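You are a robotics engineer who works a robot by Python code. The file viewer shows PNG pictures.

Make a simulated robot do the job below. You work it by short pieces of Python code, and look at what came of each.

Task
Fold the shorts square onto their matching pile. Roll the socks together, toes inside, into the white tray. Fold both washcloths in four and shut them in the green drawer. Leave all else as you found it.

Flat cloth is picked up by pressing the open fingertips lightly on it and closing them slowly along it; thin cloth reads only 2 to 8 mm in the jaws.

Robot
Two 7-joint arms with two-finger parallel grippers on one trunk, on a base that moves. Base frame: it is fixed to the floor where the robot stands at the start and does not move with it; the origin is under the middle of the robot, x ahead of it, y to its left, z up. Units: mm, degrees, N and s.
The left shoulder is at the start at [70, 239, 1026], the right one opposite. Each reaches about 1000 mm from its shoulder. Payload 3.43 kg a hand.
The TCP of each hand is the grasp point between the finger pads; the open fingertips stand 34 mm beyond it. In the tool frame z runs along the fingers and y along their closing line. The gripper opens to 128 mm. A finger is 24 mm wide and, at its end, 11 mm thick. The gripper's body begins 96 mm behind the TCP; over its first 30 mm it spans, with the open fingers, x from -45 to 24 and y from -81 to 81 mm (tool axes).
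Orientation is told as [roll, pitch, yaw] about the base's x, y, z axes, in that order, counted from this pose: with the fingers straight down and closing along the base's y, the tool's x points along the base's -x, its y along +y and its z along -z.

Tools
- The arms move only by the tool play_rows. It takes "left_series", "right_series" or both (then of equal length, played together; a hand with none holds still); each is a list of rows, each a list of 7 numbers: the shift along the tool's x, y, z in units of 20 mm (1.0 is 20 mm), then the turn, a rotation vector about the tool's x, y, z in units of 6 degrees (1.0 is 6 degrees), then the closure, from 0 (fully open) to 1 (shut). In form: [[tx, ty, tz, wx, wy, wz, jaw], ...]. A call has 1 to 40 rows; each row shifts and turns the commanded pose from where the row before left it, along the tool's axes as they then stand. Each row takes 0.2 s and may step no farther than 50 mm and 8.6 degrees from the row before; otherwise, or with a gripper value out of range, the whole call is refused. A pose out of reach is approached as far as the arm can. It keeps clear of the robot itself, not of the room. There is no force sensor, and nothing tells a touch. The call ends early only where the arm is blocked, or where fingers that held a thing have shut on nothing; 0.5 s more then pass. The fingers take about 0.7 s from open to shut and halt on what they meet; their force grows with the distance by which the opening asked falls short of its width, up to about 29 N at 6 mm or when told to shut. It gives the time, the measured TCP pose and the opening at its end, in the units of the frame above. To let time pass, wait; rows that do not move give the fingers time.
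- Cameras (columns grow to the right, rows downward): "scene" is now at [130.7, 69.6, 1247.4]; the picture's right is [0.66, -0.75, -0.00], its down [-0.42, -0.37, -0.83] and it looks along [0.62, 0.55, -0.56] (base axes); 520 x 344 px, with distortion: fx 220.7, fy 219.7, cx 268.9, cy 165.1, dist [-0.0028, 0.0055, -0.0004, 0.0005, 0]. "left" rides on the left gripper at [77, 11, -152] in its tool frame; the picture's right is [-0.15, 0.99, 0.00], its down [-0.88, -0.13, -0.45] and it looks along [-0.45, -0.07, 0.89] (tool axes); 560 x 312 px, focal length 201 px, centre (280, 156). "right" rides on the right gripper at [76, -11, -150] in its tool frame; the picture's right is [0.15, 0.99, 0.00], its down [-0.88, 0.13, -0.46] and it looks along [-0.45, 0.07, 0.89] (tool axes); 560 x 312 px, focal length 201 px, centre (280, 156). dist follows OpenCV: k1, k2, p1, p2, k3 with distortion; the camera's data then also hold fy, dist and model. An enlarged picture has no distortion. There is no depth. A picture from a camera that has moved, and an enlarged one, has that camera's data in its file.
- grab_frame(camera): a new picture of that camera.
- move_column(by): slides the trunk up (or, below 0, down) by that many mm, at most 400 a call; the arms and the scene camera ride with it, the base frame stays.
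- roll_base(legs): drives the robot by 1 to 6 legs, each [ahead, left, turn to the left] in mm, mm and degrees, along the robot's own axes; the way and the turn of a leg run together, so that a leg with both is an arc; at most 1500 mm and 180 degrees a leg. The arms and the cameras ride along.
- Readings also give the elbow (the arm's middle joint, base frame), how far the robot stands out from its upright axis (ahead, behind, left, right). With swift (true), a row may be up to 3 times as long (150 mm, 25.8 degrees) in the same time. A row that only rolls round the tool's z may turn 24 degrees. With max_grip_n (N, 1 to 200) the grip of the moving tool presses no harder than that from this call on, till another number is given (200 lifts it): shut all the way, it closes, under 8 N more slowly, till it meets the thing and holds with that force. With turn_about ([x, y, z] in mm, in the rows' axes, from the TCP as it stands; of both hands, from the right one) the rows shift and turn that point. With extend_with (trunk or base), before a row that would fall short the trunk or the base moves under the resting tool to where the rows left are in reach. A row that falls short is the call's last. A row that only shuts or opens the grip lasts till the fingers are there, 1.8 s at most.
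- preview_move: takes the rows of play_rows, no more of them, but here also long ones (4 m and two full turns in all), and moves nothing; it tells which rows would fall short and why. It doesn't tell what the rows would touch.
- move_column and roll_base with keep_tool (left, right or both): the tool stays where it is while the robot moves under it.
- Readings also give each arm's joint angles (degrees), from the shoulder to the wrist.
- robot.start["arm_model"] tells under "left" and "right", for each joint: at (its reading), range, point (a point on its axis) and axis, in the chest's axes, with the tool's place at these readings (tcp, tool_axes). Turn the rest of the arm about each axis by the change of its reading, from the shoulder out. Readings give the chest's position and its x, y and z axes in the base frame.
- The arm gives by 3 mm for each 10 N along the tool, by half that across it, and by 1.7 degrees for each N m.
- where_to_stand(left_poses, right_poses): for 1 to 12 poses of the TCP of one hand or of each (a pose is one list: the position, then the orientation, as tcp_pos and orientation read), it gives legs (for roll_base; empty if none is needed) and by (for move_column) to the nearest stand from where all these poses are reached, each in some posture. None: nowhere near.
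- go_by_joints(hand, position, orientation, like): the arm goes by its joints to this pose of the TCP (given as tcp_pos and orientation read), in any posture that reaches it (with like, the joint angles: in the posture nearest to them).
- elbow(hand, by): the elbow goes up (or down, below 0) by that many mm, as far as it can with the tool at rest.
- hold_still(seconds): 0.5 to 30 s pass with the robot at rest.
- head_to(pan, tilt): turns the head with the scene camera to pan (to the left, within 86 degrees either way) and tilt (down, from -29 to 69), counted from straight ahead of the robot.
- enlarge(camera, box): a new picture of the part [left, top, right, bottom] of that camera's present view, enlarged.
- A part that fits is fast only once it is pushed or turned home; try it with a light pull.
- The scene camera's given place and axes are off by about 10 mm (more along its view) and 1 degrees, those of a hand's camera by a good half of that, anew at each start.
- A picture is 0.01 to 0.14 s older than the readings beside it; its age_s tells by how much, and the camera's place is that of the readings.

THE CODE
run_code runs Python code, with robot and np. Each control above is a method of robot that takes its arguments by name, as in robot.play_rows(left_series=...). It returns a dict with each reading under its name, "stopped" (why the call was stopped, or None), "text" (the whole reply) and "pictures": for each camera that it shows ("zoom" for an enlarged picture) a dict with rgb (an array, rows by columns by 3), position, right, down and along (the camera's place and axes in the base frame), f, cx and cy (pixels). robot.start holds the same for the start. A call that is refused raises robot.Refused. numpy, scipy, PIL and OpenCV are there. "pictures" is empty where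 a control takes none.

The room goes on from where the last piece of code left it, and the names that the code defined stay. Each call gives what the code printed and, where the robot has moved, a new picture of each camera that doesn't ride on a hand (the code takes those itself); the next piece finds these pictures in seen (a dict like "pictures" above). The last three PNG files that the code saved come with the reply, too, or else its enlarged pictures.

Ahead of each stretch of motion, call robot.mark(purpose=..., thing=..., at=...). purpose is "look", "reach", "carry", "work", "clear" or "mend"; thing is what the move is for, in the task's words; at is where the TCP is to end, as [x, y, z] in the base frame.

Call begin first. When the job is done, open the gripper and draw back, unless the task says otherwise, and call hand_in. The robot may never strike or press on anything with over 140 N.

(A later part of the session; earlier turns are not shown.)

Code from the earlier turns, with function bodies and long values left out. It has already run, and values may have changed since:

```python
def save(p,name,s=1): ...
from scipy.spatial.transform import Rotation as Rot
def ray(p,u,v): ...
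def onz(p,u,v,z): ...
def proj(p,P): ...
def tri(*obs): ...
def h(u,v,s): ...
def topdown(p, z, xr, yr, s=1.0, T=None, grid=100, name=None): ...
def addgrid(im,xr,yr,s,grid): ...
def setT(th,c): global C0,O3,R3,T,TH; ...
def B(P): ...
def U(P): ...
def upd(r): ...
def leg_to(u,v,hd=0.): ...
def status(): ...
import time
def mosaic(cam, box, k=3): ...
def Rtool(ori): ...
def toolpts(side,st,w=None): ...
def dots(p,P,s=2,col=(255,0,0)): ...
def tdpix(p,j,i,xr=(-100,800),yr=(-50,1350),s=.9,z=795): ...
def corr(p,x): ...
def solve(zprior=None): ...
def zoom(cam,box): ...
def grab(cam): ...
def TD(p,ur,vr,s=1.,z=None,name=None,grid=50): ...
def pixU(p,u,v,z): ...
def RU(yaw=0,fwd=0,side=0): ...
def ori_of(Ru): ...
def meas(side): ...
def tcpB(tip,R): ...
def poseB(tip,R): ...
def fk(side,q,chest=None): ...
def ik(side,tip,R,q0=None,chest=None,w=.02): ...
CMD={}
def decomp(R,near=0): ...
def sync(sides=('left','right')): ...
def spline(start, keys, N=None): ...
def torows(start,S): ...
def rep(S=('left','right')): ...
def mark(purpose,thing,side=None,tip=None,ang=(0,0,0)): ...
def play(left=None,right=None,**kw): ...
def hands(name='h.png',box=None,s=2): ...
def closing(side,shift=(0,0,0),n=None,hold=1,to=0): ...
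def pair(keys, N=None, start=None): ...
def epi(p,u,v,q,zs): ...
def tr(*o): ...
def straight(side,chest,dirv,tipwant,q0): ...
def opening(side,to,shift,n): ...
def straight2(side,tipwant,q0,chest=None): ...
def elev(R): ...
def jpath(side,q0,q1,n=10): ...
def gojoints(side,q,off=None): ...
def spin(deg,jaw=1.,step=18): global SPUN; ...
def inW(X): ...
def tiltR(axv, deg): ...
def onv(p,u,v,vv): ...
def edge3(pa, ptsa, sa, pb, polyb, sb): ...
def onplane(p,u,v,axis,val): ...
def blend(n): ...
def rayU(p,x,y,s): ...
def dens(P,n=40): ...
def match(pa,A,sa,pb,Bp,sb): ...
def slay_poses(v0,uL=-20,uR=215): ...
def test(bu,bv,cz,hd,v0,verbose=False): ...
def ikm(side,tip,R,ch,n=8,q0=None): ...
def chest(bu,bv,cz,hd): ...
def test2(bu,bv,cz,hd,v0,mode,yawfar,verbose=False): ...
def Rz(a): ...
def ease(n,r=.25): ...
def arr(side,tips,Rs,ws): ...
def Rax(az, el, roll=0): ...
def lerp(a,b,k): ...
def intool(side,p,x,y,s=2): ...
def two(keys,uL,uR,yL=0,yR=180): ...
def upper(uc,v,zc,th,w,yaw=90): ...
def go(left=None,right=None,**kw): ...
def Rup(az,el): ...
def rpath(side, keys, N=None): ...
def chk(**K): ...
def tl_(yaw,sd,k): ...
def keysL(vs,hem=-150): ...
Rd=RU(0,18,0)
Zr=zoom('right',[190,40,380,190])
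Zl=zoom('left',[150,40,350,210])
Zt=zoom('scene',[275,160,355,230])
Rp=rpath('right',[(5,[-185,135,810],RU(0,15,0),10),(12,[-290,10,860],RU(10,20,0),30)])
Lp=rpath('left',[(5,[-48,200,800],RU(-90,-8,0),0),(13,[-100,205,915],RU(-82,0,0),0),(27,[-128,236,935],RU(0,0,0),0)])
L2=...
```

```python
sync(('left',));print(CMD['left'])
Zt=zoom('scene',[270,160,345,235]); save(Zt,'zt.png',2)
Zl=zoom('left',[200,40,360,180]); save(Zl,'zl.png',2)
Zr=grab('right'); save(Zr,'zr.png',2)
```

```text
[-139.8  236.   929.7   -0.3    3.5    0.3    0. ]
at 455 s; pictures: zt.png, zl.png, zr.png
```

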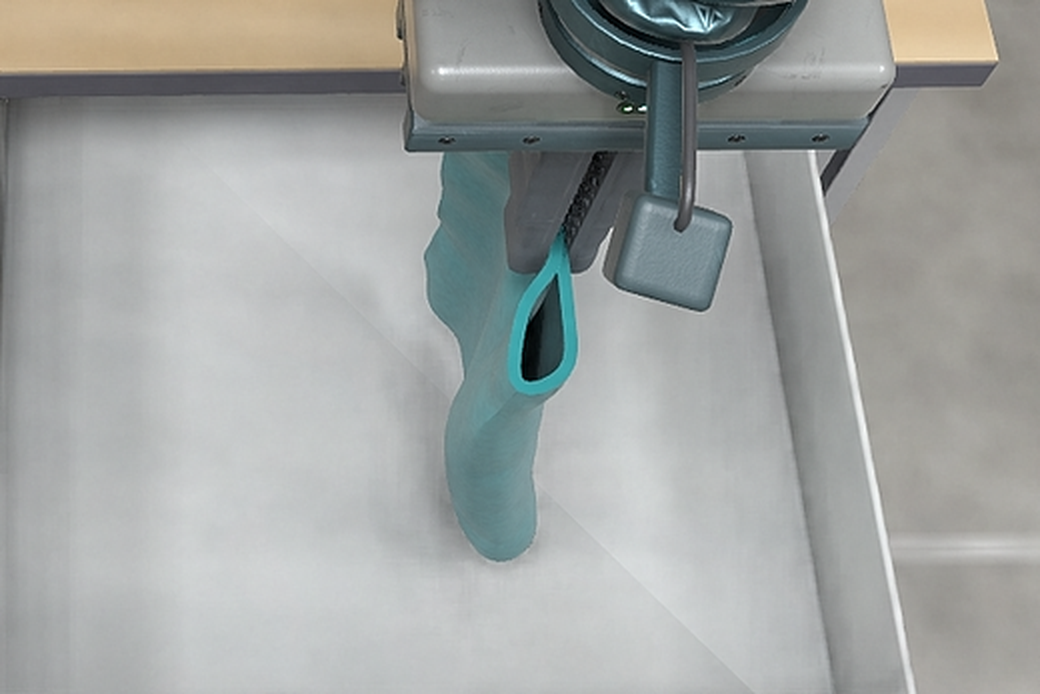

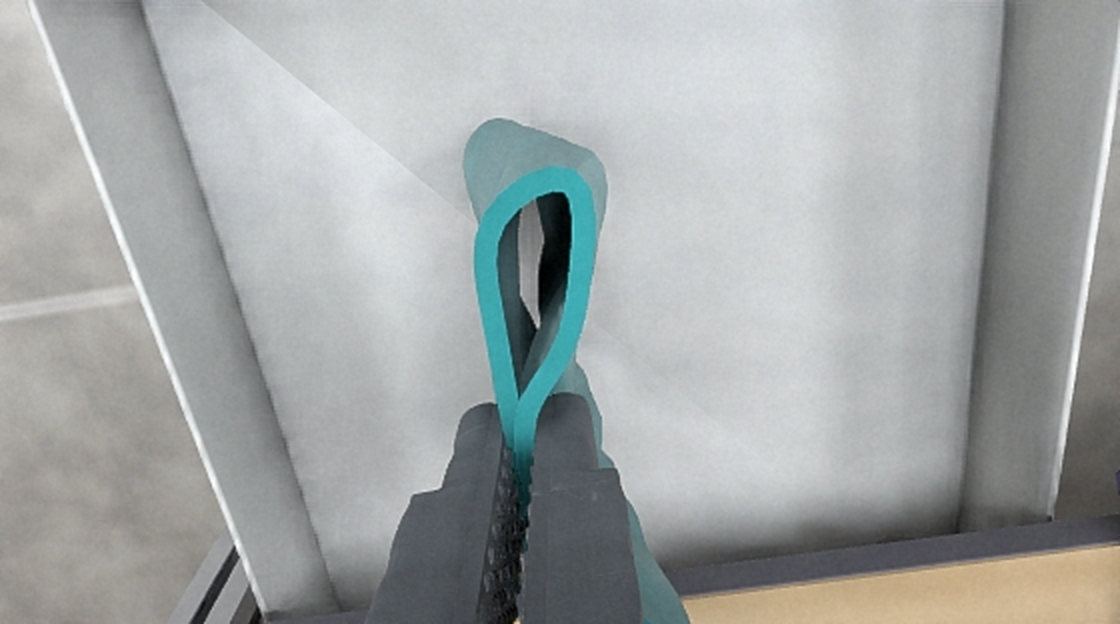

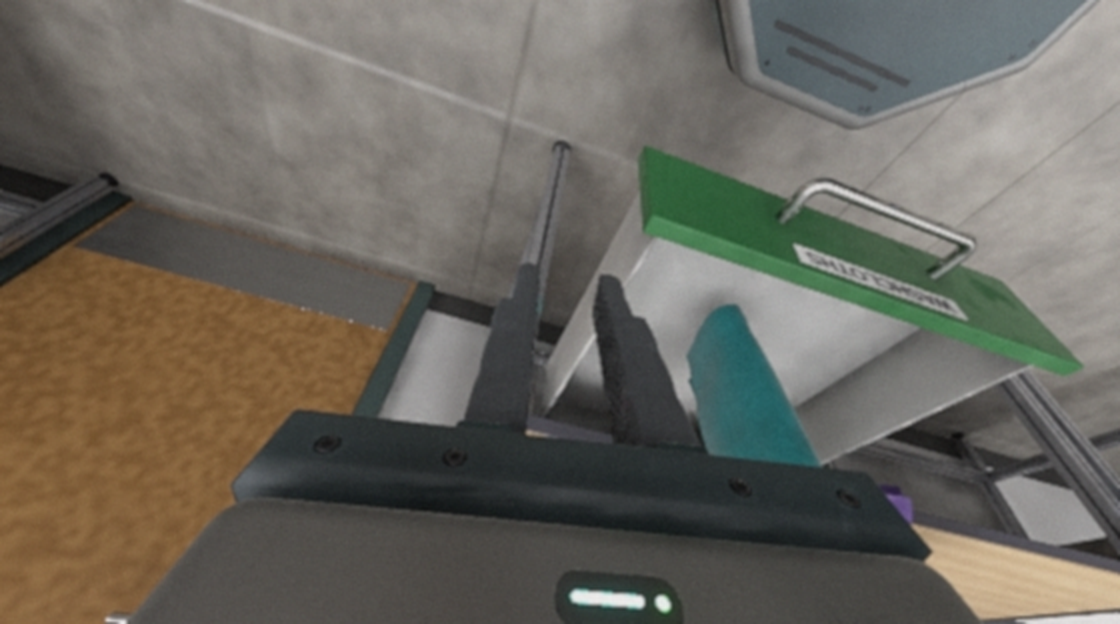

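```python
Zr=zoom('right',[325,140,425,240]); save(Zr,'zr.png',2)
print('hem fold',tr((Zt,500,560,2),(Zl,497,120,2)))
print(onplane(Zt,425/2,262/2,2,697),onplane(Zt,462/2,350/2,2,697))
```

```text
hem fold (array([-184.8,  222.1,  678.4]), [1.3, 1.3])
[-48.3 246.2 697. ] [-92.7 232.4 697. ]
at 455 s; pictures: zr.png
```

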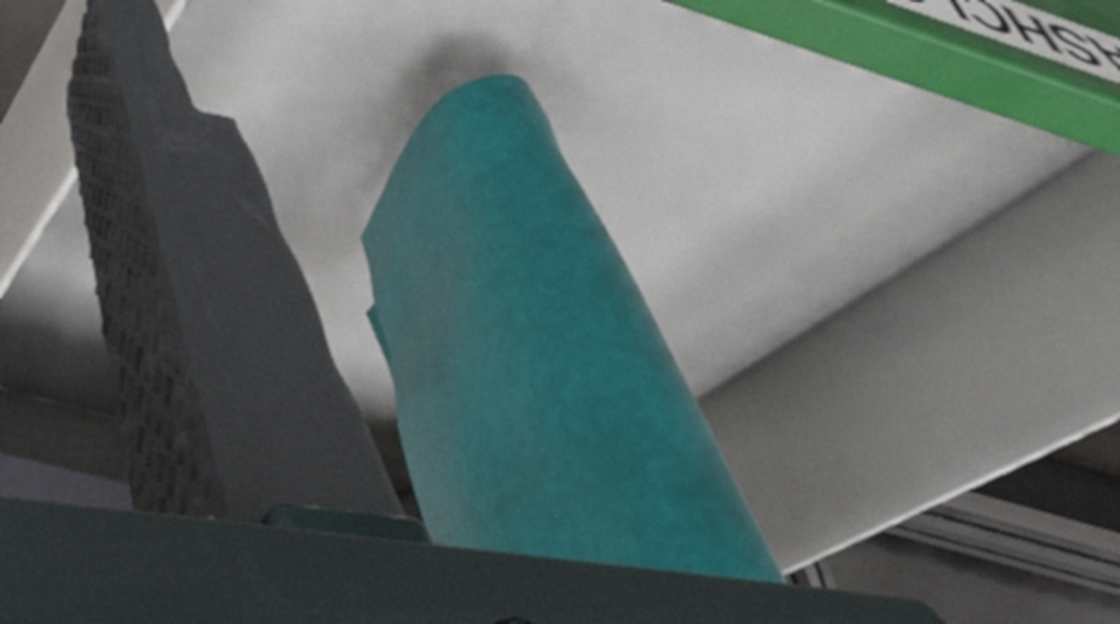

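```python
for q in [(425,255),(428,290),(440,320),(460,340)]: print(q,tr((Zt,*q,2),(Zr,369,313,2)))
for z in (680,690,700,710): print(z,'near',onplane(Zr,363/2,237/2,2,z),'far',onplane(Zr,369/2,313/2,2,z))
print(tr((Zt,500,560,2),(Zl,497,120,2),(Zr,505,75,2)))
print(intool('left',Zl,560,170))
```

```text
(425, 255) (array([-46.3, 247.2, 698.4]), [1.4, 1.4])
(428, 290) (array([-60.9, 243.9, 704.2]), [5.0, 5.0])
(440, 320) (array([-75.8, 238. , 712.5]), [9.1, 9.1])
(460, 340) (array([-88.4, 230.3, 721.9]), [10.2, 10.2])
680 near [-72.5 232.9 680. ] far [-25.4 263.7 680. ]
690 near [-83.2 225.2 690. ] far [-37.5 255.1 690. ]
700 near [-94.  217.6 700. ] far [-49.7 246.6 700. ]
710 near [-104.7  209.9  710. ] far [-61.8 238.  710. ]
(array([-185.6,  222.6,  688.9]), [2.6, 1.4, 2.6])
[-23.5   0.  843.1]
at 455 s; pictures: none, as the robot has not moved
```

```python
Lp=rpath('left',[(18,[-150,372,1140],RU(-90,0,0),0)])
Rp=rpath('right',[(8,[-230,70,900],RU(45,15,35),34),(18,[-168,235,922],Rax(90,8),34)])
chk(left=Lp,right=Rp)
```

```text
left 18 20.8 7.5
right 18 22.6 8.2
every row is in reach
at 455 s; pictures: scene
```

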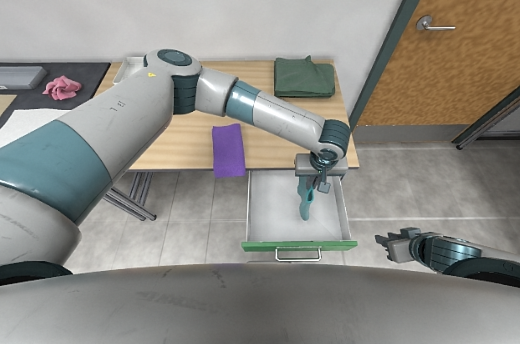

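```python
mark('mend','teal washcloth',tip=Rp[-1][:3],ang=Rp[-1][3:6])
go(left=Lp,right=Rp)
time.sleep(1)
Zt=zoom('scene',[230,150,350,260]); save(Zt,'zt.png',2)
Zr=zoom('right',[190,40,370,200]); save(Zr,'zr.png',2)
Zl=zoom('left',[200,60,360,200]); save(Zl,'zl.png',2)
```

```text
left t 459.2 tip [-151.2  372.3 1139.8] err [-1.2  0.3 -0.2] ang [-89.8   0.2  -0.2] w 5.3 q [ 100.   14. -100.  126.   92.  -78.   21.]
right t 459.2 tip [-168.5  234.3  922.5] err [-0.5 -0.7  0.5] ang [90.  -0.  82.2] w 33.0 q [   5.   48.  -41.   92.  137.  -59. -113.]
at 460 s; pictures: scene, zt.png, zr.png, zl.png
```

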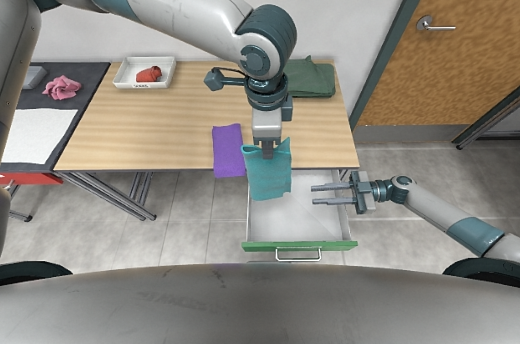

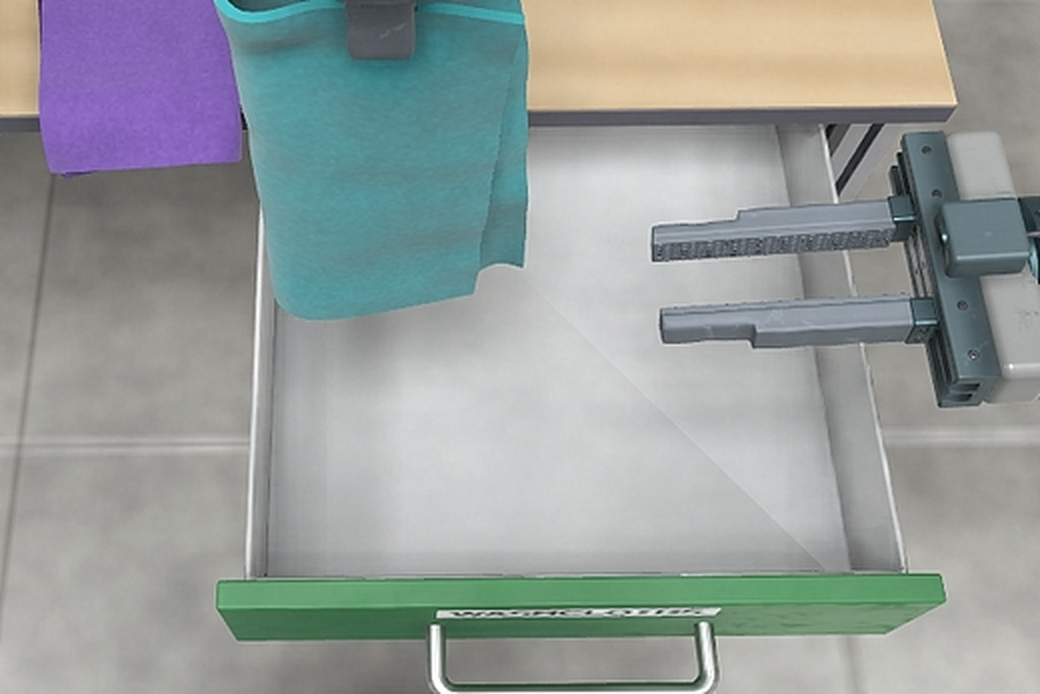

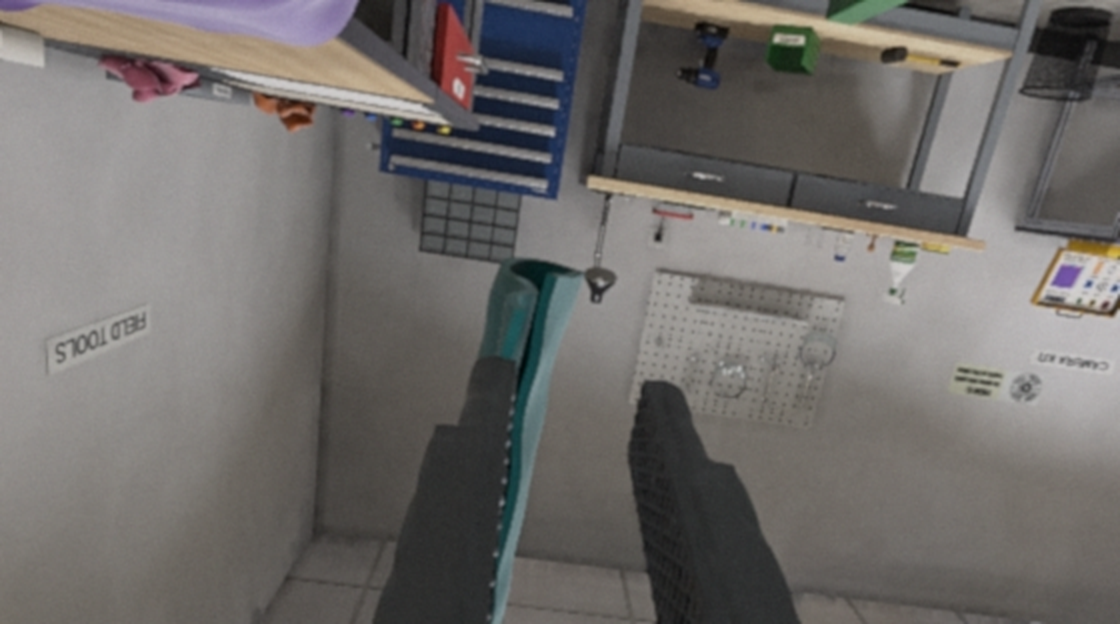

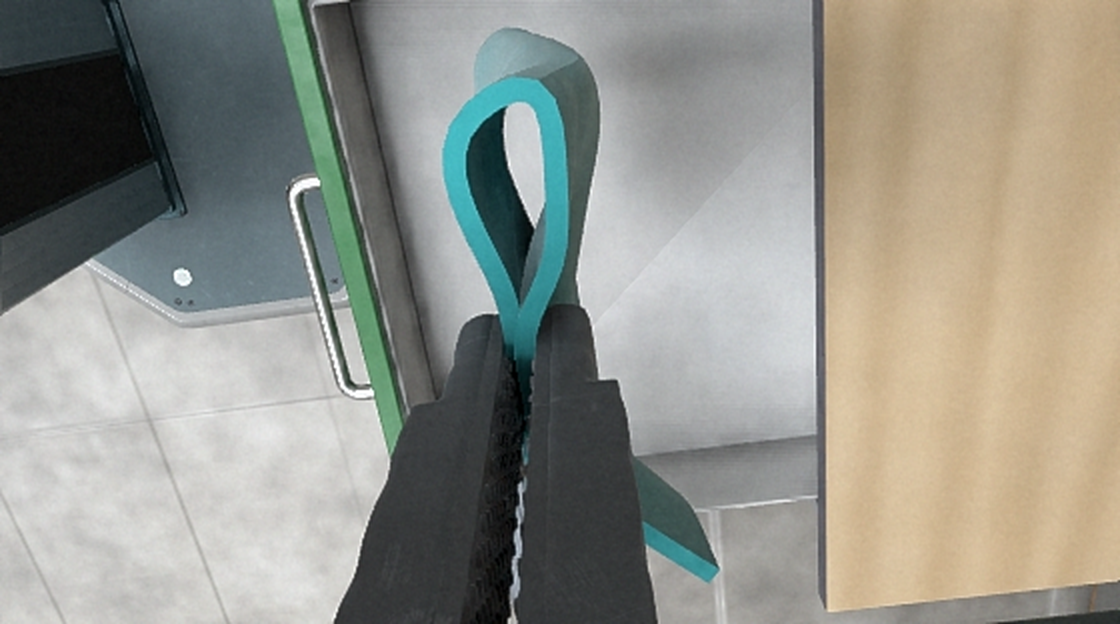

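```python
Zr=zoom('right',[255,95,305,150]); save(Zr,'zr.png',2)
Zt=zoom('scene',[245,165,300,208]); save(Zt,'zt.png',2)
```

```text
at 460 s; pictures: zr.png, zt.png
```

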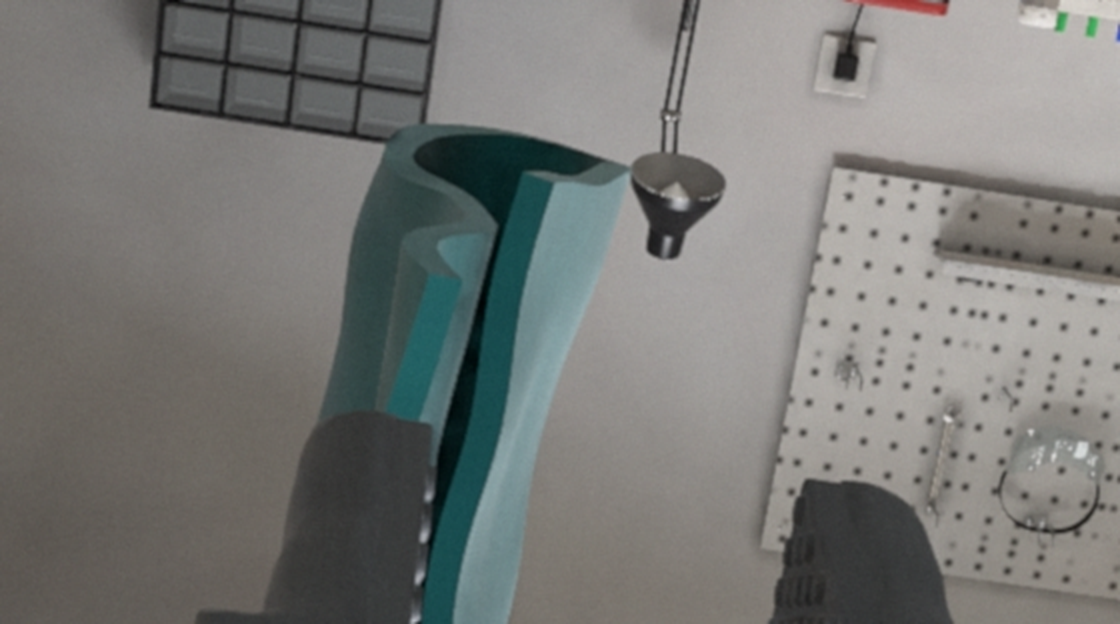

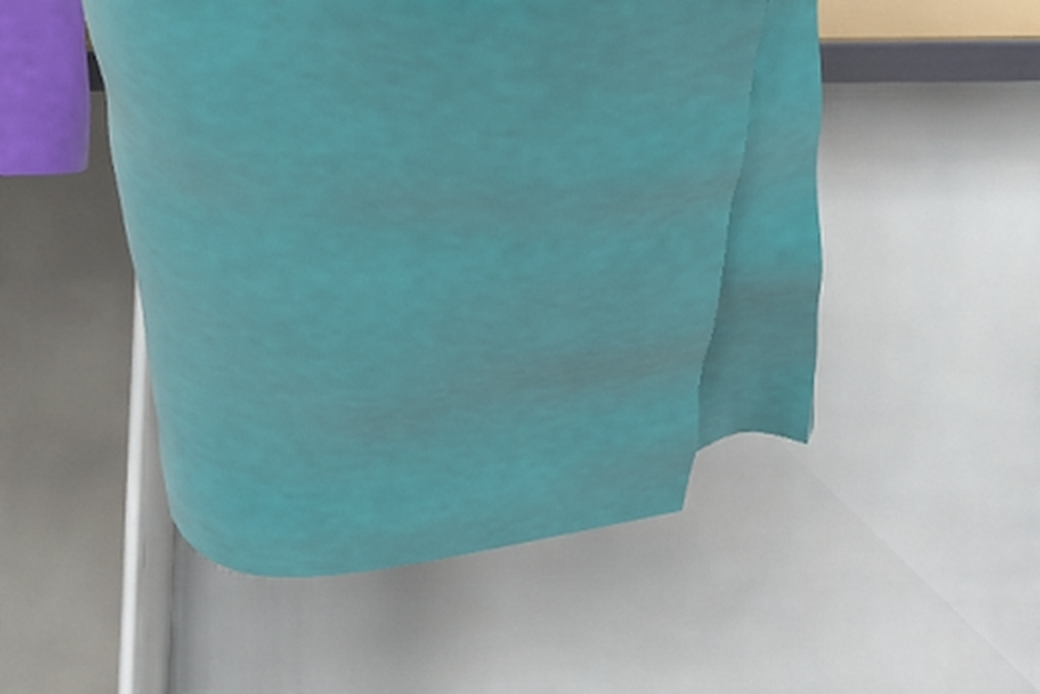

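```python
print('narrow',tr((Zt,682,510,2),(Zr,552,178,2)))
print('wide',tr((Zt,807,443,2),(Zr,460,280,2)))
print('wide hem');match(Zt,[(790,438),(750,432),(720,440),(697,450)],2,Zr,[(460,280),(438,255),(450,237),(490,232),(495,215),(460,190)],2)
print('narrow hem');match(Zt,[(620,523),(520,545),(400,568),(290,577)],2,Zr,[(552,182),(590,184),(615,182),(628,170),(600,155),(540,138),(450,125)],2)
print('narrow edge');match(Zt,[(695,450),(702,380),(720,270),(740,150)],2,Zr,[(552,180),(530,260),(515,350),(490,450),(460,550),(452,620)],2)
```

```text
narrow (array([-163.4,  325.3,  898.9]), [1.3, 1.3])
wide (array([-153.2,  299.6,  909.2]), [1.2, 1.2])
wide hem
(790, 438) [-152.  303.  905.] 0.0
(750, 432) [-151.  311.  906.] 0.0
(720, 440) [-153.  317.  907.] 0.0
(697, 450) [-154.  322.  904.] 0.0
narrow hem
(620, 523) [-168.  338.  901.] 0.0
(520, 545) [-173.  359.  902.] 0.0
(400, 568) [-177.  383.  903.] 2.3
(290, 577) [-179.  406.  905.] 3.2
narrow edge
(695, 450) [-161.  323.  921.] 0.0
(702, 380) [-157.  323.  949.] 0.1
(720, 270) [-150.  321.  963.] 17.2
(740, 150) [-140.  319.  968.] 40.5
at 460 s; pictures: none, as the robot has not moved
```

```python
Rg=Rax(93,6)
Rp=rpath('right',[(4,[-183,288,916],Rg,30),(6,[-183,315,915],Rg,30),(10,[-168,317,914],Rg,30)])
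mark('reach','teal washcloth',tip=[-167,350,913],ang=decomp(Rg,90))
go(right=Rp)
time.sleep(.4)
Zr=zoom('right',[245,90,325,170]); save(Zr,'zr.png',2)
Zt=zoom('scene',[250,165,310,212]); save(Zt,'zt.png',2)
```

```text
right t 462.0 tip [-168.2  316.4  914.7] err [-0.2 -0.6  0.7] ang [90.3 -3.1 84.2] w 29.9 q [   9.   40.  -46.   91.  132.  -57. -110.]
at 462 s; pictures: scene, zr.png, zt.png
```

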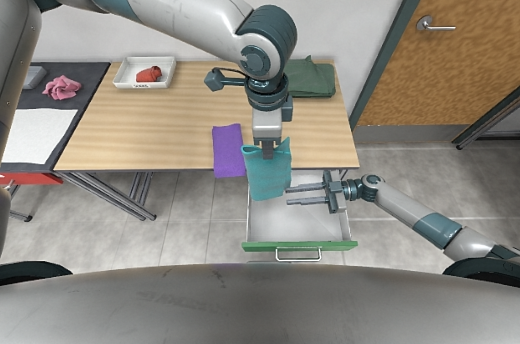

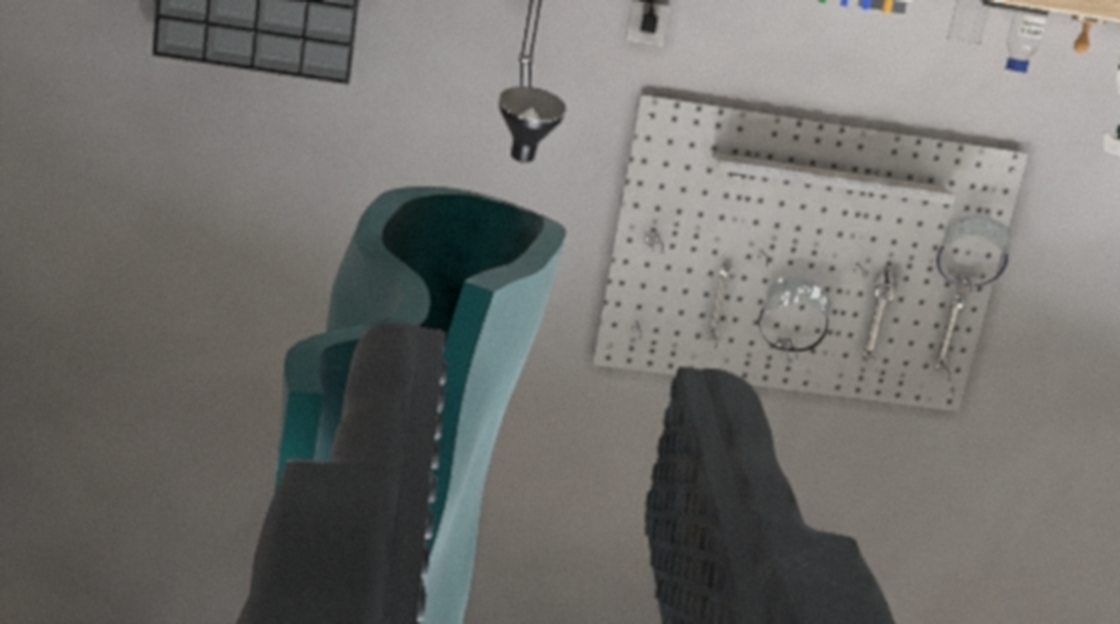

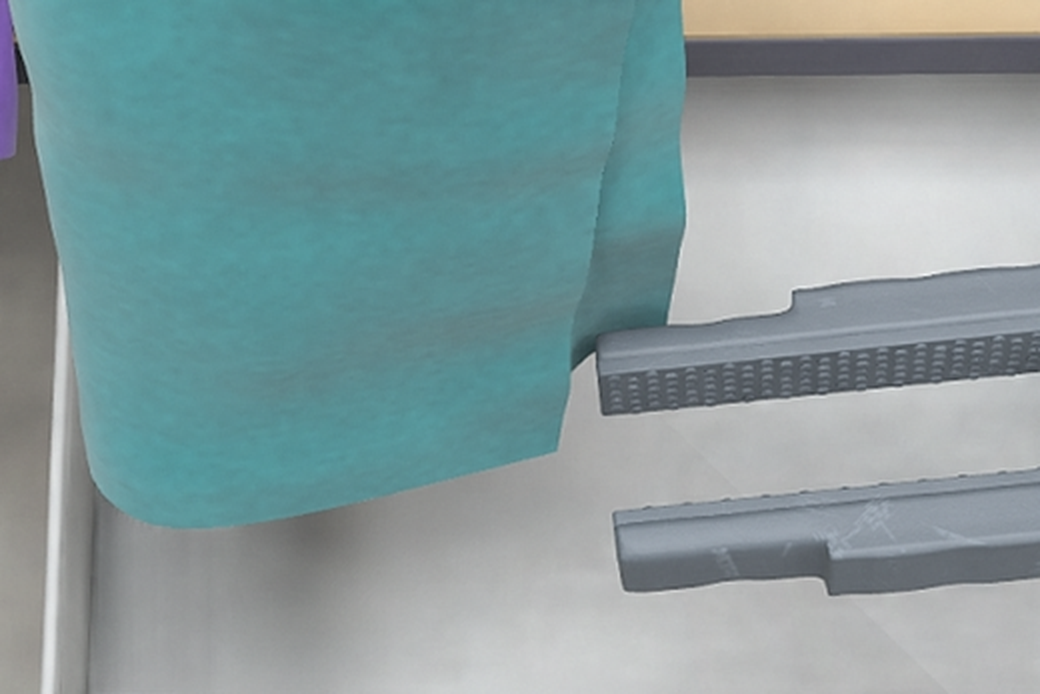

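```python
X,_=tr((Zt,557,451,2),(Zr,492,291,2));print(X,_)
tip,R=meas('right');print('in tool',R.T@(X-tip))
Ee=match(Zt,[(570,372),(575,310),(590,240)],2,Zr,[(492,291),(470,370),(452,460),(435,540),(425,600)],2)
print([np.round(R.T@(e-tip),1) for e in Ee])
```

```text
[-159.4  325.7  899.3] [1.4, 1.4]
in tool [14.4 -9.3 10.3]
(570, 372) [-155.  324.  931.] 0.0
(575, 310) [-152.  324.  948.] 6.7
(590, 240) [-145.  322.  951.] 22.0
[array([-17.2, -13.1,   5.3]), array([-34. , -16.6,   3.4]), array([-36.4, -23.4,   0.3])]
at 462 s; pictures: none, as the robot has not moved
```

```python
Rg=Rax(95,6)
Rp=rpath('right',[(2,[-162.5,318,912],Rg,30),(6,[-162,349,910.5],Rg,30),(9,[-163,349,910.5],Rg,0),(11,[-163,349,910.5],Rg,0)])
go(right=Rp)
Zr=zoom('right',[235,85,335,175]); save(Zr,'zr.png',2)
Zt=zoom('scene',[245,160,310,212]); save(Zt,'zt.png',2)
```

```text
right t 465.2 tip [-163.2  348.1  911.2] err [-0.2 -0.9  0.7] ang [90.5 -4.9 84. ] w 3.1 q [  12.   37.  -49.   90.  130.  -56. -108.]
at 466 s; pictures: scene, zr.png, zt.png
```

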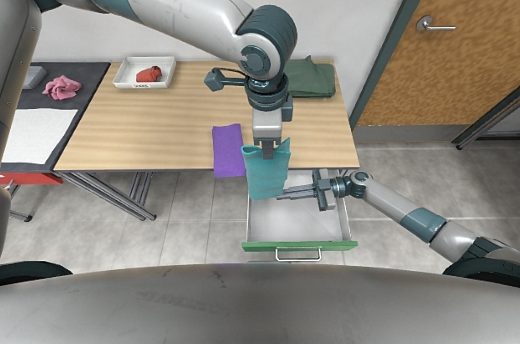

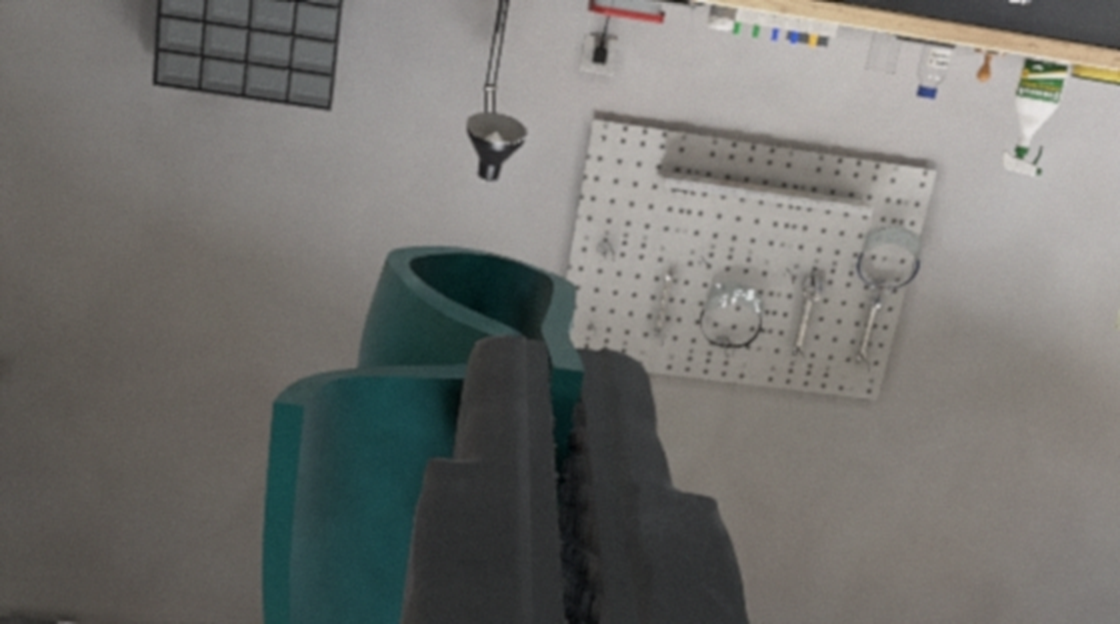

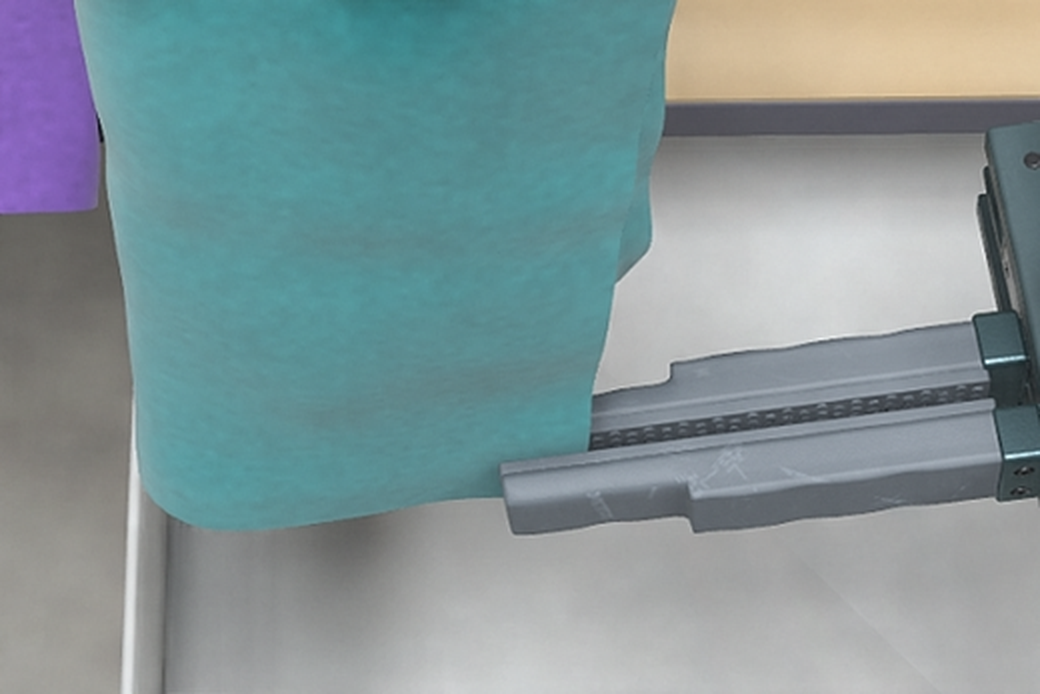

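```python
def Rr_(el,roll): # tool along +v, rolled so that the camera swings toward the robot
    R=Rax(90,el);return Rot.from_rotvec(R[:,2]*np.radians(roll)).as_matrix()@R
print(np.round(Rr_(45,90),2),np.round(RU(0,0,45),2),sep='\n')
Lp=rpath('left',[(4,[-150,372,1115],RU(-90,0,0),0),(15,[-150,370,935],RU(-90,0,0),0)])
Rp=rpath('right',[(4,[-182,322,897],Rr_(10,10),0),(15,[-185,320,738],Rr_(36,45),0)])
chk(left=Lp,right=Rp)
```

```text
[[-1.   0.   0. ]
 [ 0.   0.7  0.7]
 [ 0.   0.7 -0.7]]
[[-1.   0.   0. ]
 [ 0.   0.7  0.7]
 [ 0.   0.7 -0.7]]
left 15 22.5 0.0
right 15 18.8 5.2
every row is in reach
at 466 s; pictures: scene
```

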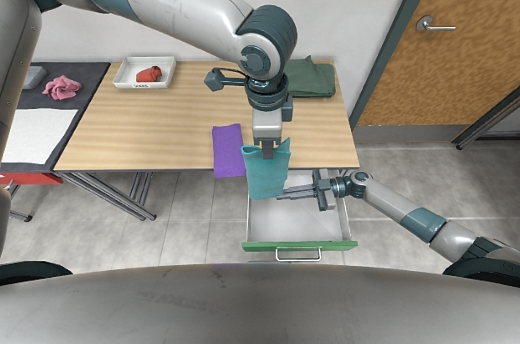

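```python
def gpts(side):
    P=[]
    for x in (-45,-10,24):
        for y in np.linspace(-83,83,9):
            for z in (-130,-145,-160,-185): P.append((x,y,z))
    for a in np.linspace(0,2*np.pi,12,endpoint=False):
        for z in (-200,-230,-270,-300): P.append((48*np.cos(a),48*np.sin(a),z))
    cy=11 if side=='left' else -11
    for x in (55,77,102):
        for y in (-22,22):
            for z in (-170,-205): P.append((x,cy+y,z))
    for x in (-12,12):
        for y in (-16,16):
            for z in (-30,-60,-100): P.append((x,y,z))
    return np.array(P,float)
DRW=298
def boxes():
    f=2-DRW
    return {'front':((f,59,660),(f+14,470,768)),'wallR':((f,72,660),(400,79,758)),'wallL':((f,449,660),(400,456,758)),'top':((0,0,772),(695,1248,800.5)),'floor':((f,72,655),(400,456,668)),'handle':((f-44,181,700),(f,348,713))}
def clear(side,A):
    out={}
    for i,c in enumerate(A):
        P=c[:3]+gpts(side)@RU(*c[3:6]).T
        for n_,(lo,hi) in boxes().items():
            d=np.linalg.norm(np.maximum(np.maximum(np.array(lo)-P,P-np.array(hi)),0),axis=1).min()
            if n_ not in out or d<out[n_][0]: out[n_]=(round(float(d)),i)
    print(side,out);return min(v[0] for v in out.values())
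if clear('right',Rp)>10 and clear('left',Lp)>10:
    mark('work','teal washcloth',tip=Rp[-1][:3],ang=Rp[-1][3:6])
    go(left=Lp,right=Rp)
    time.sleep(.5)
    Zr=zoom('right',[190,50,380,210]); save(Zr,'zr.png',2)
    Zt=zoom('scene',[230,165,320,240]); save(Zt,'zt.png',2)
    Zl=zoom('left',[200,60,360,200]); save(Zl,'zl.png',2)
```

```text
right {'front': (25, 14), 'wallR': (30, 14), 'wallL': (142, 14), 'top': (94, 14), 'floor': (72, 14), 'handle': (87, 14)}
left {'front': (229, 14), 'wallR': (347, 14), 'wallL': (218, 14), 'top': (212, 14), 'floor': (297, 14), 'handle': (284, 14)}
left t 468.9 tip [-151.4  369.8  934.6] err [-1.4 -0.2 -0.4] ang [-89.8   0.2  -0.1] w 5.3 q [  81.   11. -116.  116.   68.  -70.   22.]
right t 468.9 tip [-185.3  320.2  738.9] err [-0.3  0.2  0.9] ang [45.2  0.1 54.3] w 2.9 q [ 22.  41. -76.  88. 109. -28. -47.]
at 469 s; pictures: scene, zr.png, zt.png, zl.png
```

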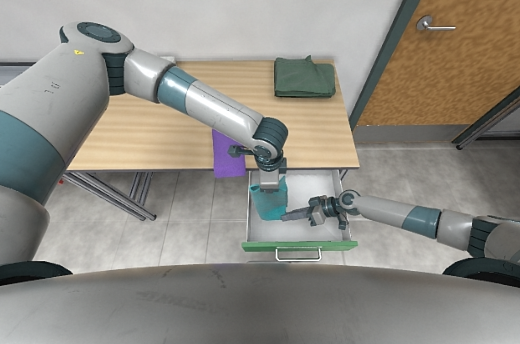

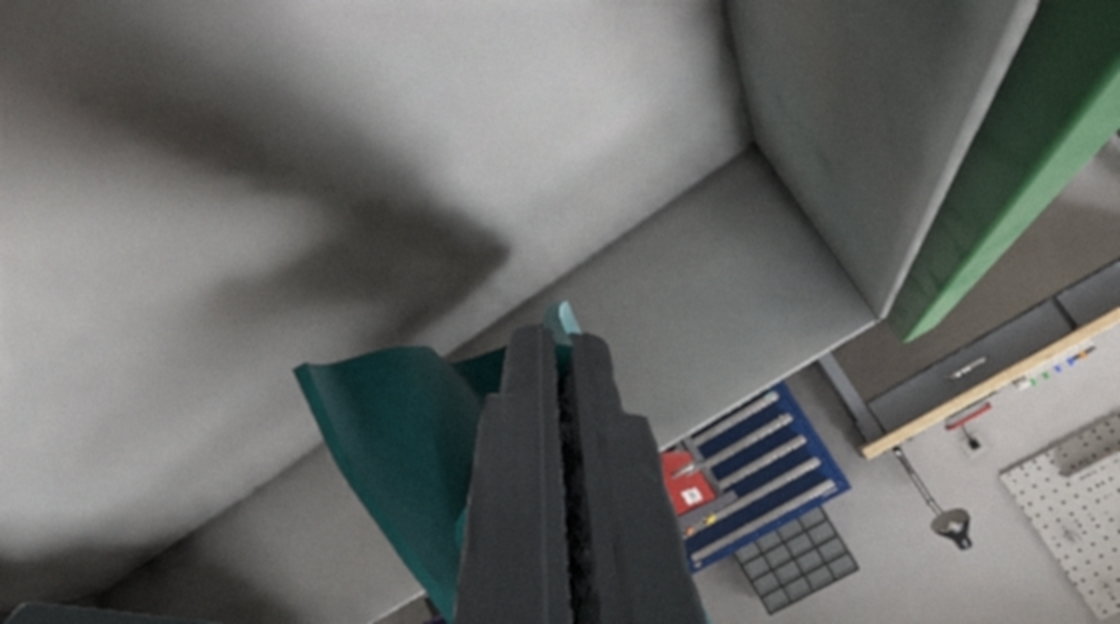

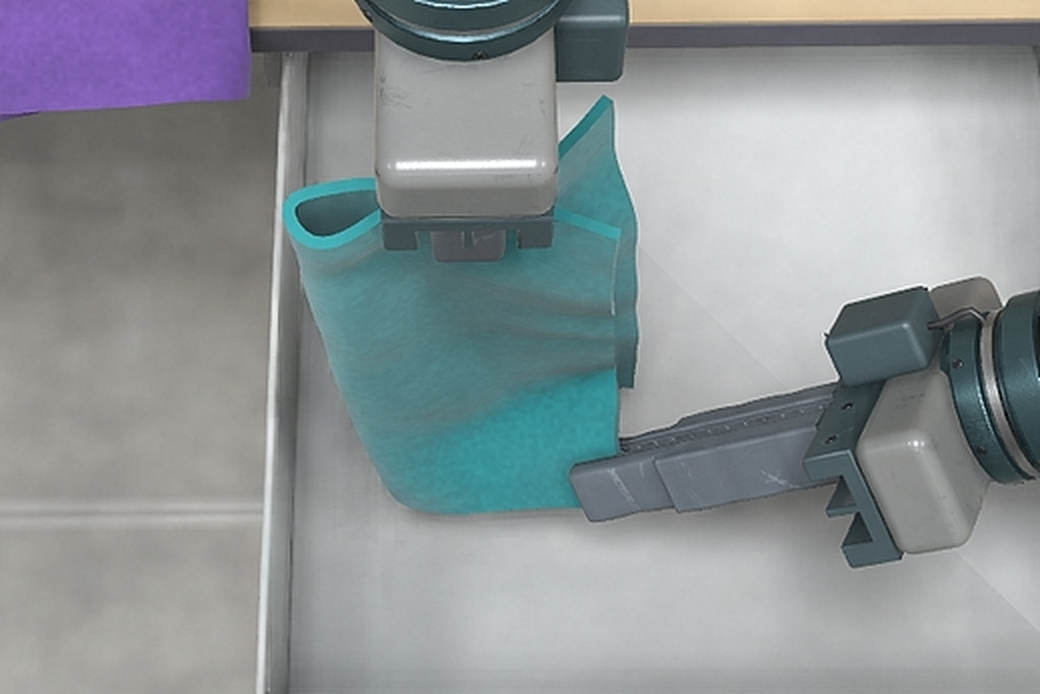

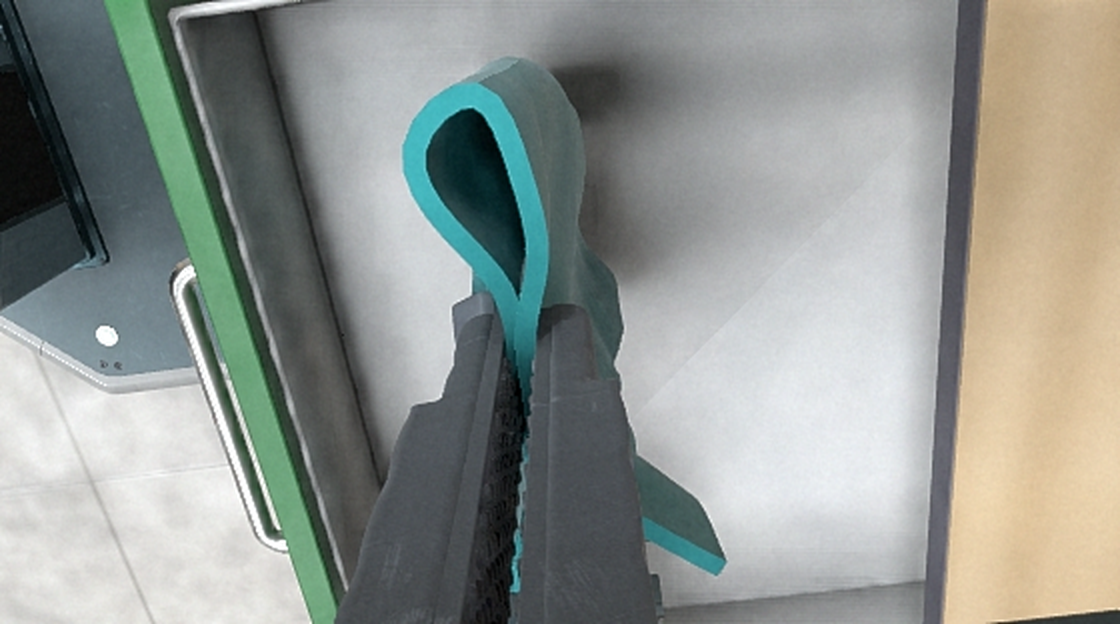

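```python
print('wide corner',tr((Zt,634,386,2),(Zr,296,368,2)))
print('fold hem',tr((Zt,425,510,2),(Zr,562,303,2)))
for z in (690,700,710): print(z,onplane(Zr,420/2,346/2,2,z),onplane(Zt,400/2,500/2,2,z))
print(intool('right',Zr,563,347))
```

```text
wide corner (array([-131.6,  294.4,  705.3]), [2.2, 2.2])
fold hem (array([-185.4,  389.3,  700.3]), [2.1, 2.1])
690 [-133.7  371.2  690. ] [-180.3  400.6  690. ]
700 [-143.3  346.7  700. ] [-183.2  400.2  700. ]
710 [-152.8  322.2  710. ] [-186.   399.9  710. ]
[10.1 -0.  -8.8]
at 469 s; pictures: none, as the robot has not moved
```

```python
Lp=rpath('left',[(4,[-135,368,893],RU(-90,-4,0),0),(9,[-92,366,842],RU(-90,-10,0),0),(15,[-46,364,785],RU(-90,-3,0),0)])
Rp=rpath('right',[(4,[-176,319,720],Rr_(40,60),0),(9,[-158,317,714],Rr_(43,80),0),(15,[-140,315,710],Rr_(44,90),0)])
chk(left=Lp,right=Rp)
if clear('right',Rp)>10 and clear('left',Lp)>10:
    mark('work','teal washcloth',tip=Lp[-1][:3],ang=Lp[-1][3:6])
    go(left=Lp,right=Rp)
    Zr=zoom('right',[190,50,380,210]); save(Zr,'zr.png',2)
    Zt=zoom('scene',[230,160,320,235]); save(Zt,'zt.png',2)
    Zl=zoom('left',[160,50,350,220]); save(Zl,'zl.png',2)
```

```text
left 15 15.4 1.5
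right 15 6.2 5.1
every row is in reach
right {'front': (25, 1), 'wallR': (31, 0), 'wallL': (140, 3), 'top': (95, 1), 'floor': (51, 13), 'handle': (85, 4)}
left {'front': (202, 5), 'wallR': (279, 14), 'wallL': (92, 14), 'top': (32, 14), 'floor': (146, 14), 'handle': (251, 6)}
left t 472.6 tip [-46.8 363.1 784.1] err [-0.8 -0.9 -0.9] ang [-89.7  -3.   -0.2] w 5.3 q [  68.    7. -118.   80.   74.  -58.   -7.]
right t 472.6 tip [-140.2  314.4  710.4] err [-0.2 -0.6  0.4] ang [ 0.3  0.1 46.4] w 2.9 q [ 34.  37. -90.  82. 107. -23.   7.]
at 473 s; pictures: scene, zr.png, zt.png, zl.png
```

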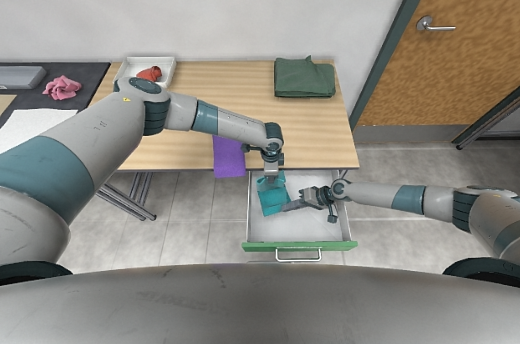

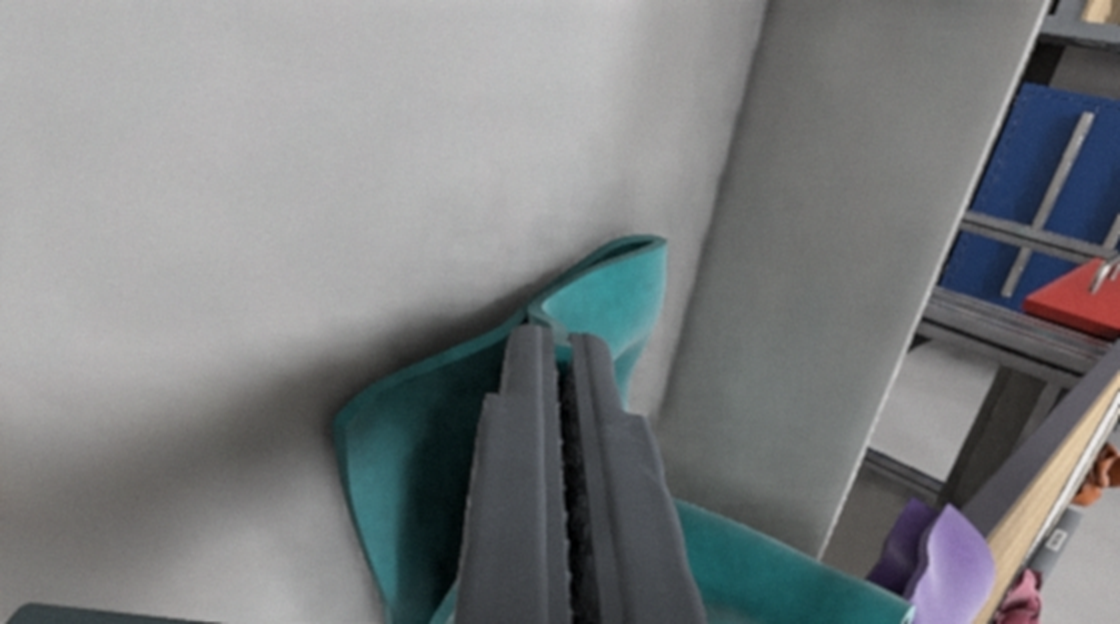

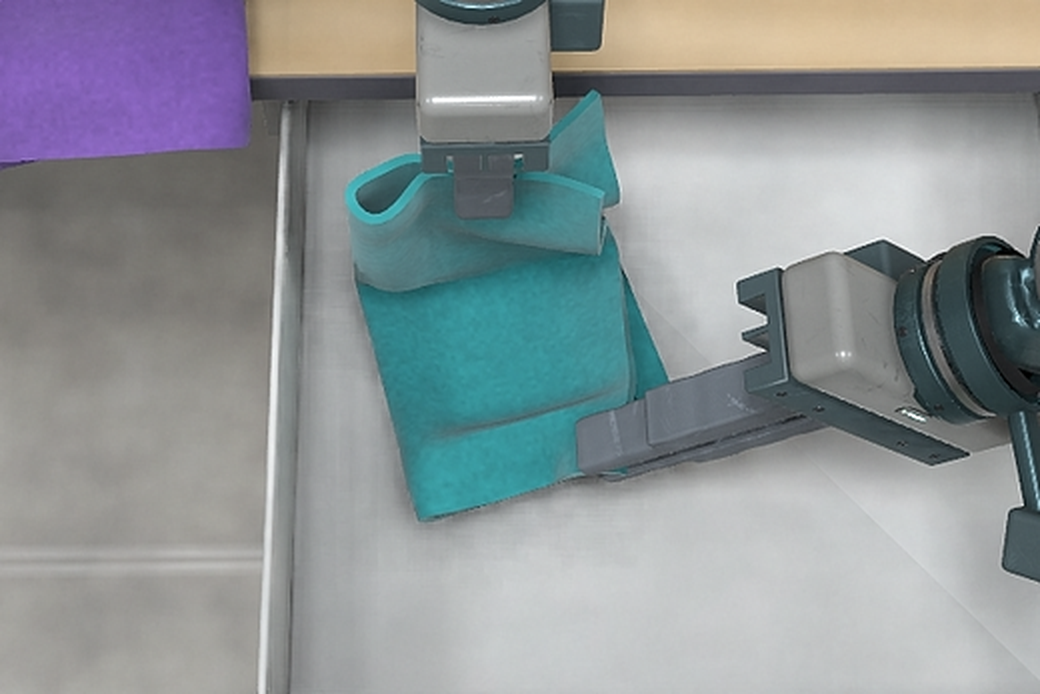

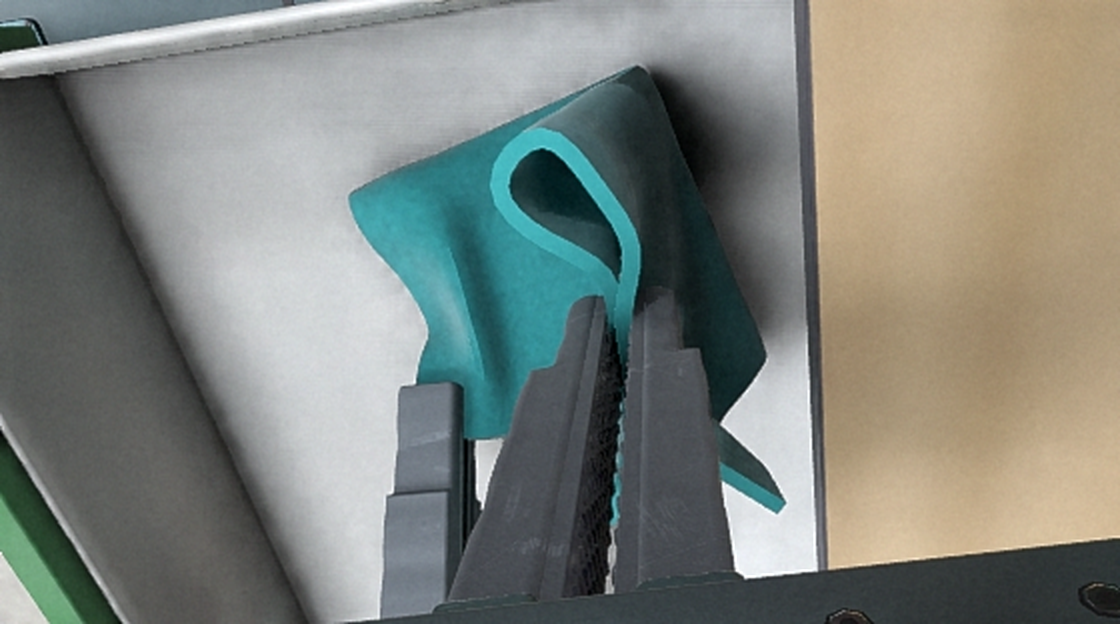

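```python
for z in (672,678): print(z,'wide corner',onplane(Zr,337/2,418/2,2,z),'side',onplane(Zr,385/2,600/2,2,z),'hem',onplane(Zr,480/2,335/2,2,z))
print('fold hem',tr((Zt,420,519,2),(Zr,666,240,2),(Zl,351,196,2)))
print('fold bend',tr((Zt,357,282,2),(Zl,640,67,2)))
print('wide side',onplane(Zt,667/2,383/2,2,672),onplane(Zt,623/2,270/2,2,674))
print('bend free',onplane(Zl,765/2,358/2,2,685))
```

```text
672 wide corner [-118.4  272.2  672. ] side [-41.5 295.  672. ] hem [-133.7  323.4  672. ]
678 wide corner [-122.5  268.   678. ] side [-48.5 289.9 678. ] hem [-137.2  317.3  678. ]
fold hem (array([-163.7,  392.4,  685.7]), [2.1, 1.5, 0.9])
fold bend (array([-42.8, 422.9, 668.5]), [0.2, 0.2])
wide side [-97.9 275.2 672. ] [-40.7 293.4 674. ]
bend free [ -4.8 302.4 685. ]
at 473 s; pictures: none, as the robot has not moved
```

```python
Rf=Rz(16)@RU(0,0,44)
Rp=rpath('right',[(4,[-126,294,706],Rz(9)@RU(0,0,45),0),(8,[-115,284,687],Rf,0)])
if clear('right',Rp)>10:
    mark('work','teal washcloth',tip=Rp[-1][:3],ang=Rp[-1][3:6])
    go(right=Rp)
    Zr=zoom('right',[190,50,380,210]); save(Zr,'zr.png',2)
    Zt=zoom('scene',[230,160,320,235]); save(Zt,'zt.png',2)
    Zl=zoom('left',[160,50,350,220]); save(Zl,'zl.png',2)
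```

```text
right {'front': (57, 0), 'wallR': (18, 7), 'wallL': (147, 0), 'top': (22, 7), 'floor': (29, 7), 'handle': (109, 0)}
right t 474.7 tip [-115.4  284.1  687.9] err [-0.4  0.1  0.9] ang [ 11.3 -11.   43.3] w 2.9 q [ 36.  31. -85.  65. 113. -45. -14.]
at 475 s; pictures: scene, zr.png, zt.png, zl.png
```

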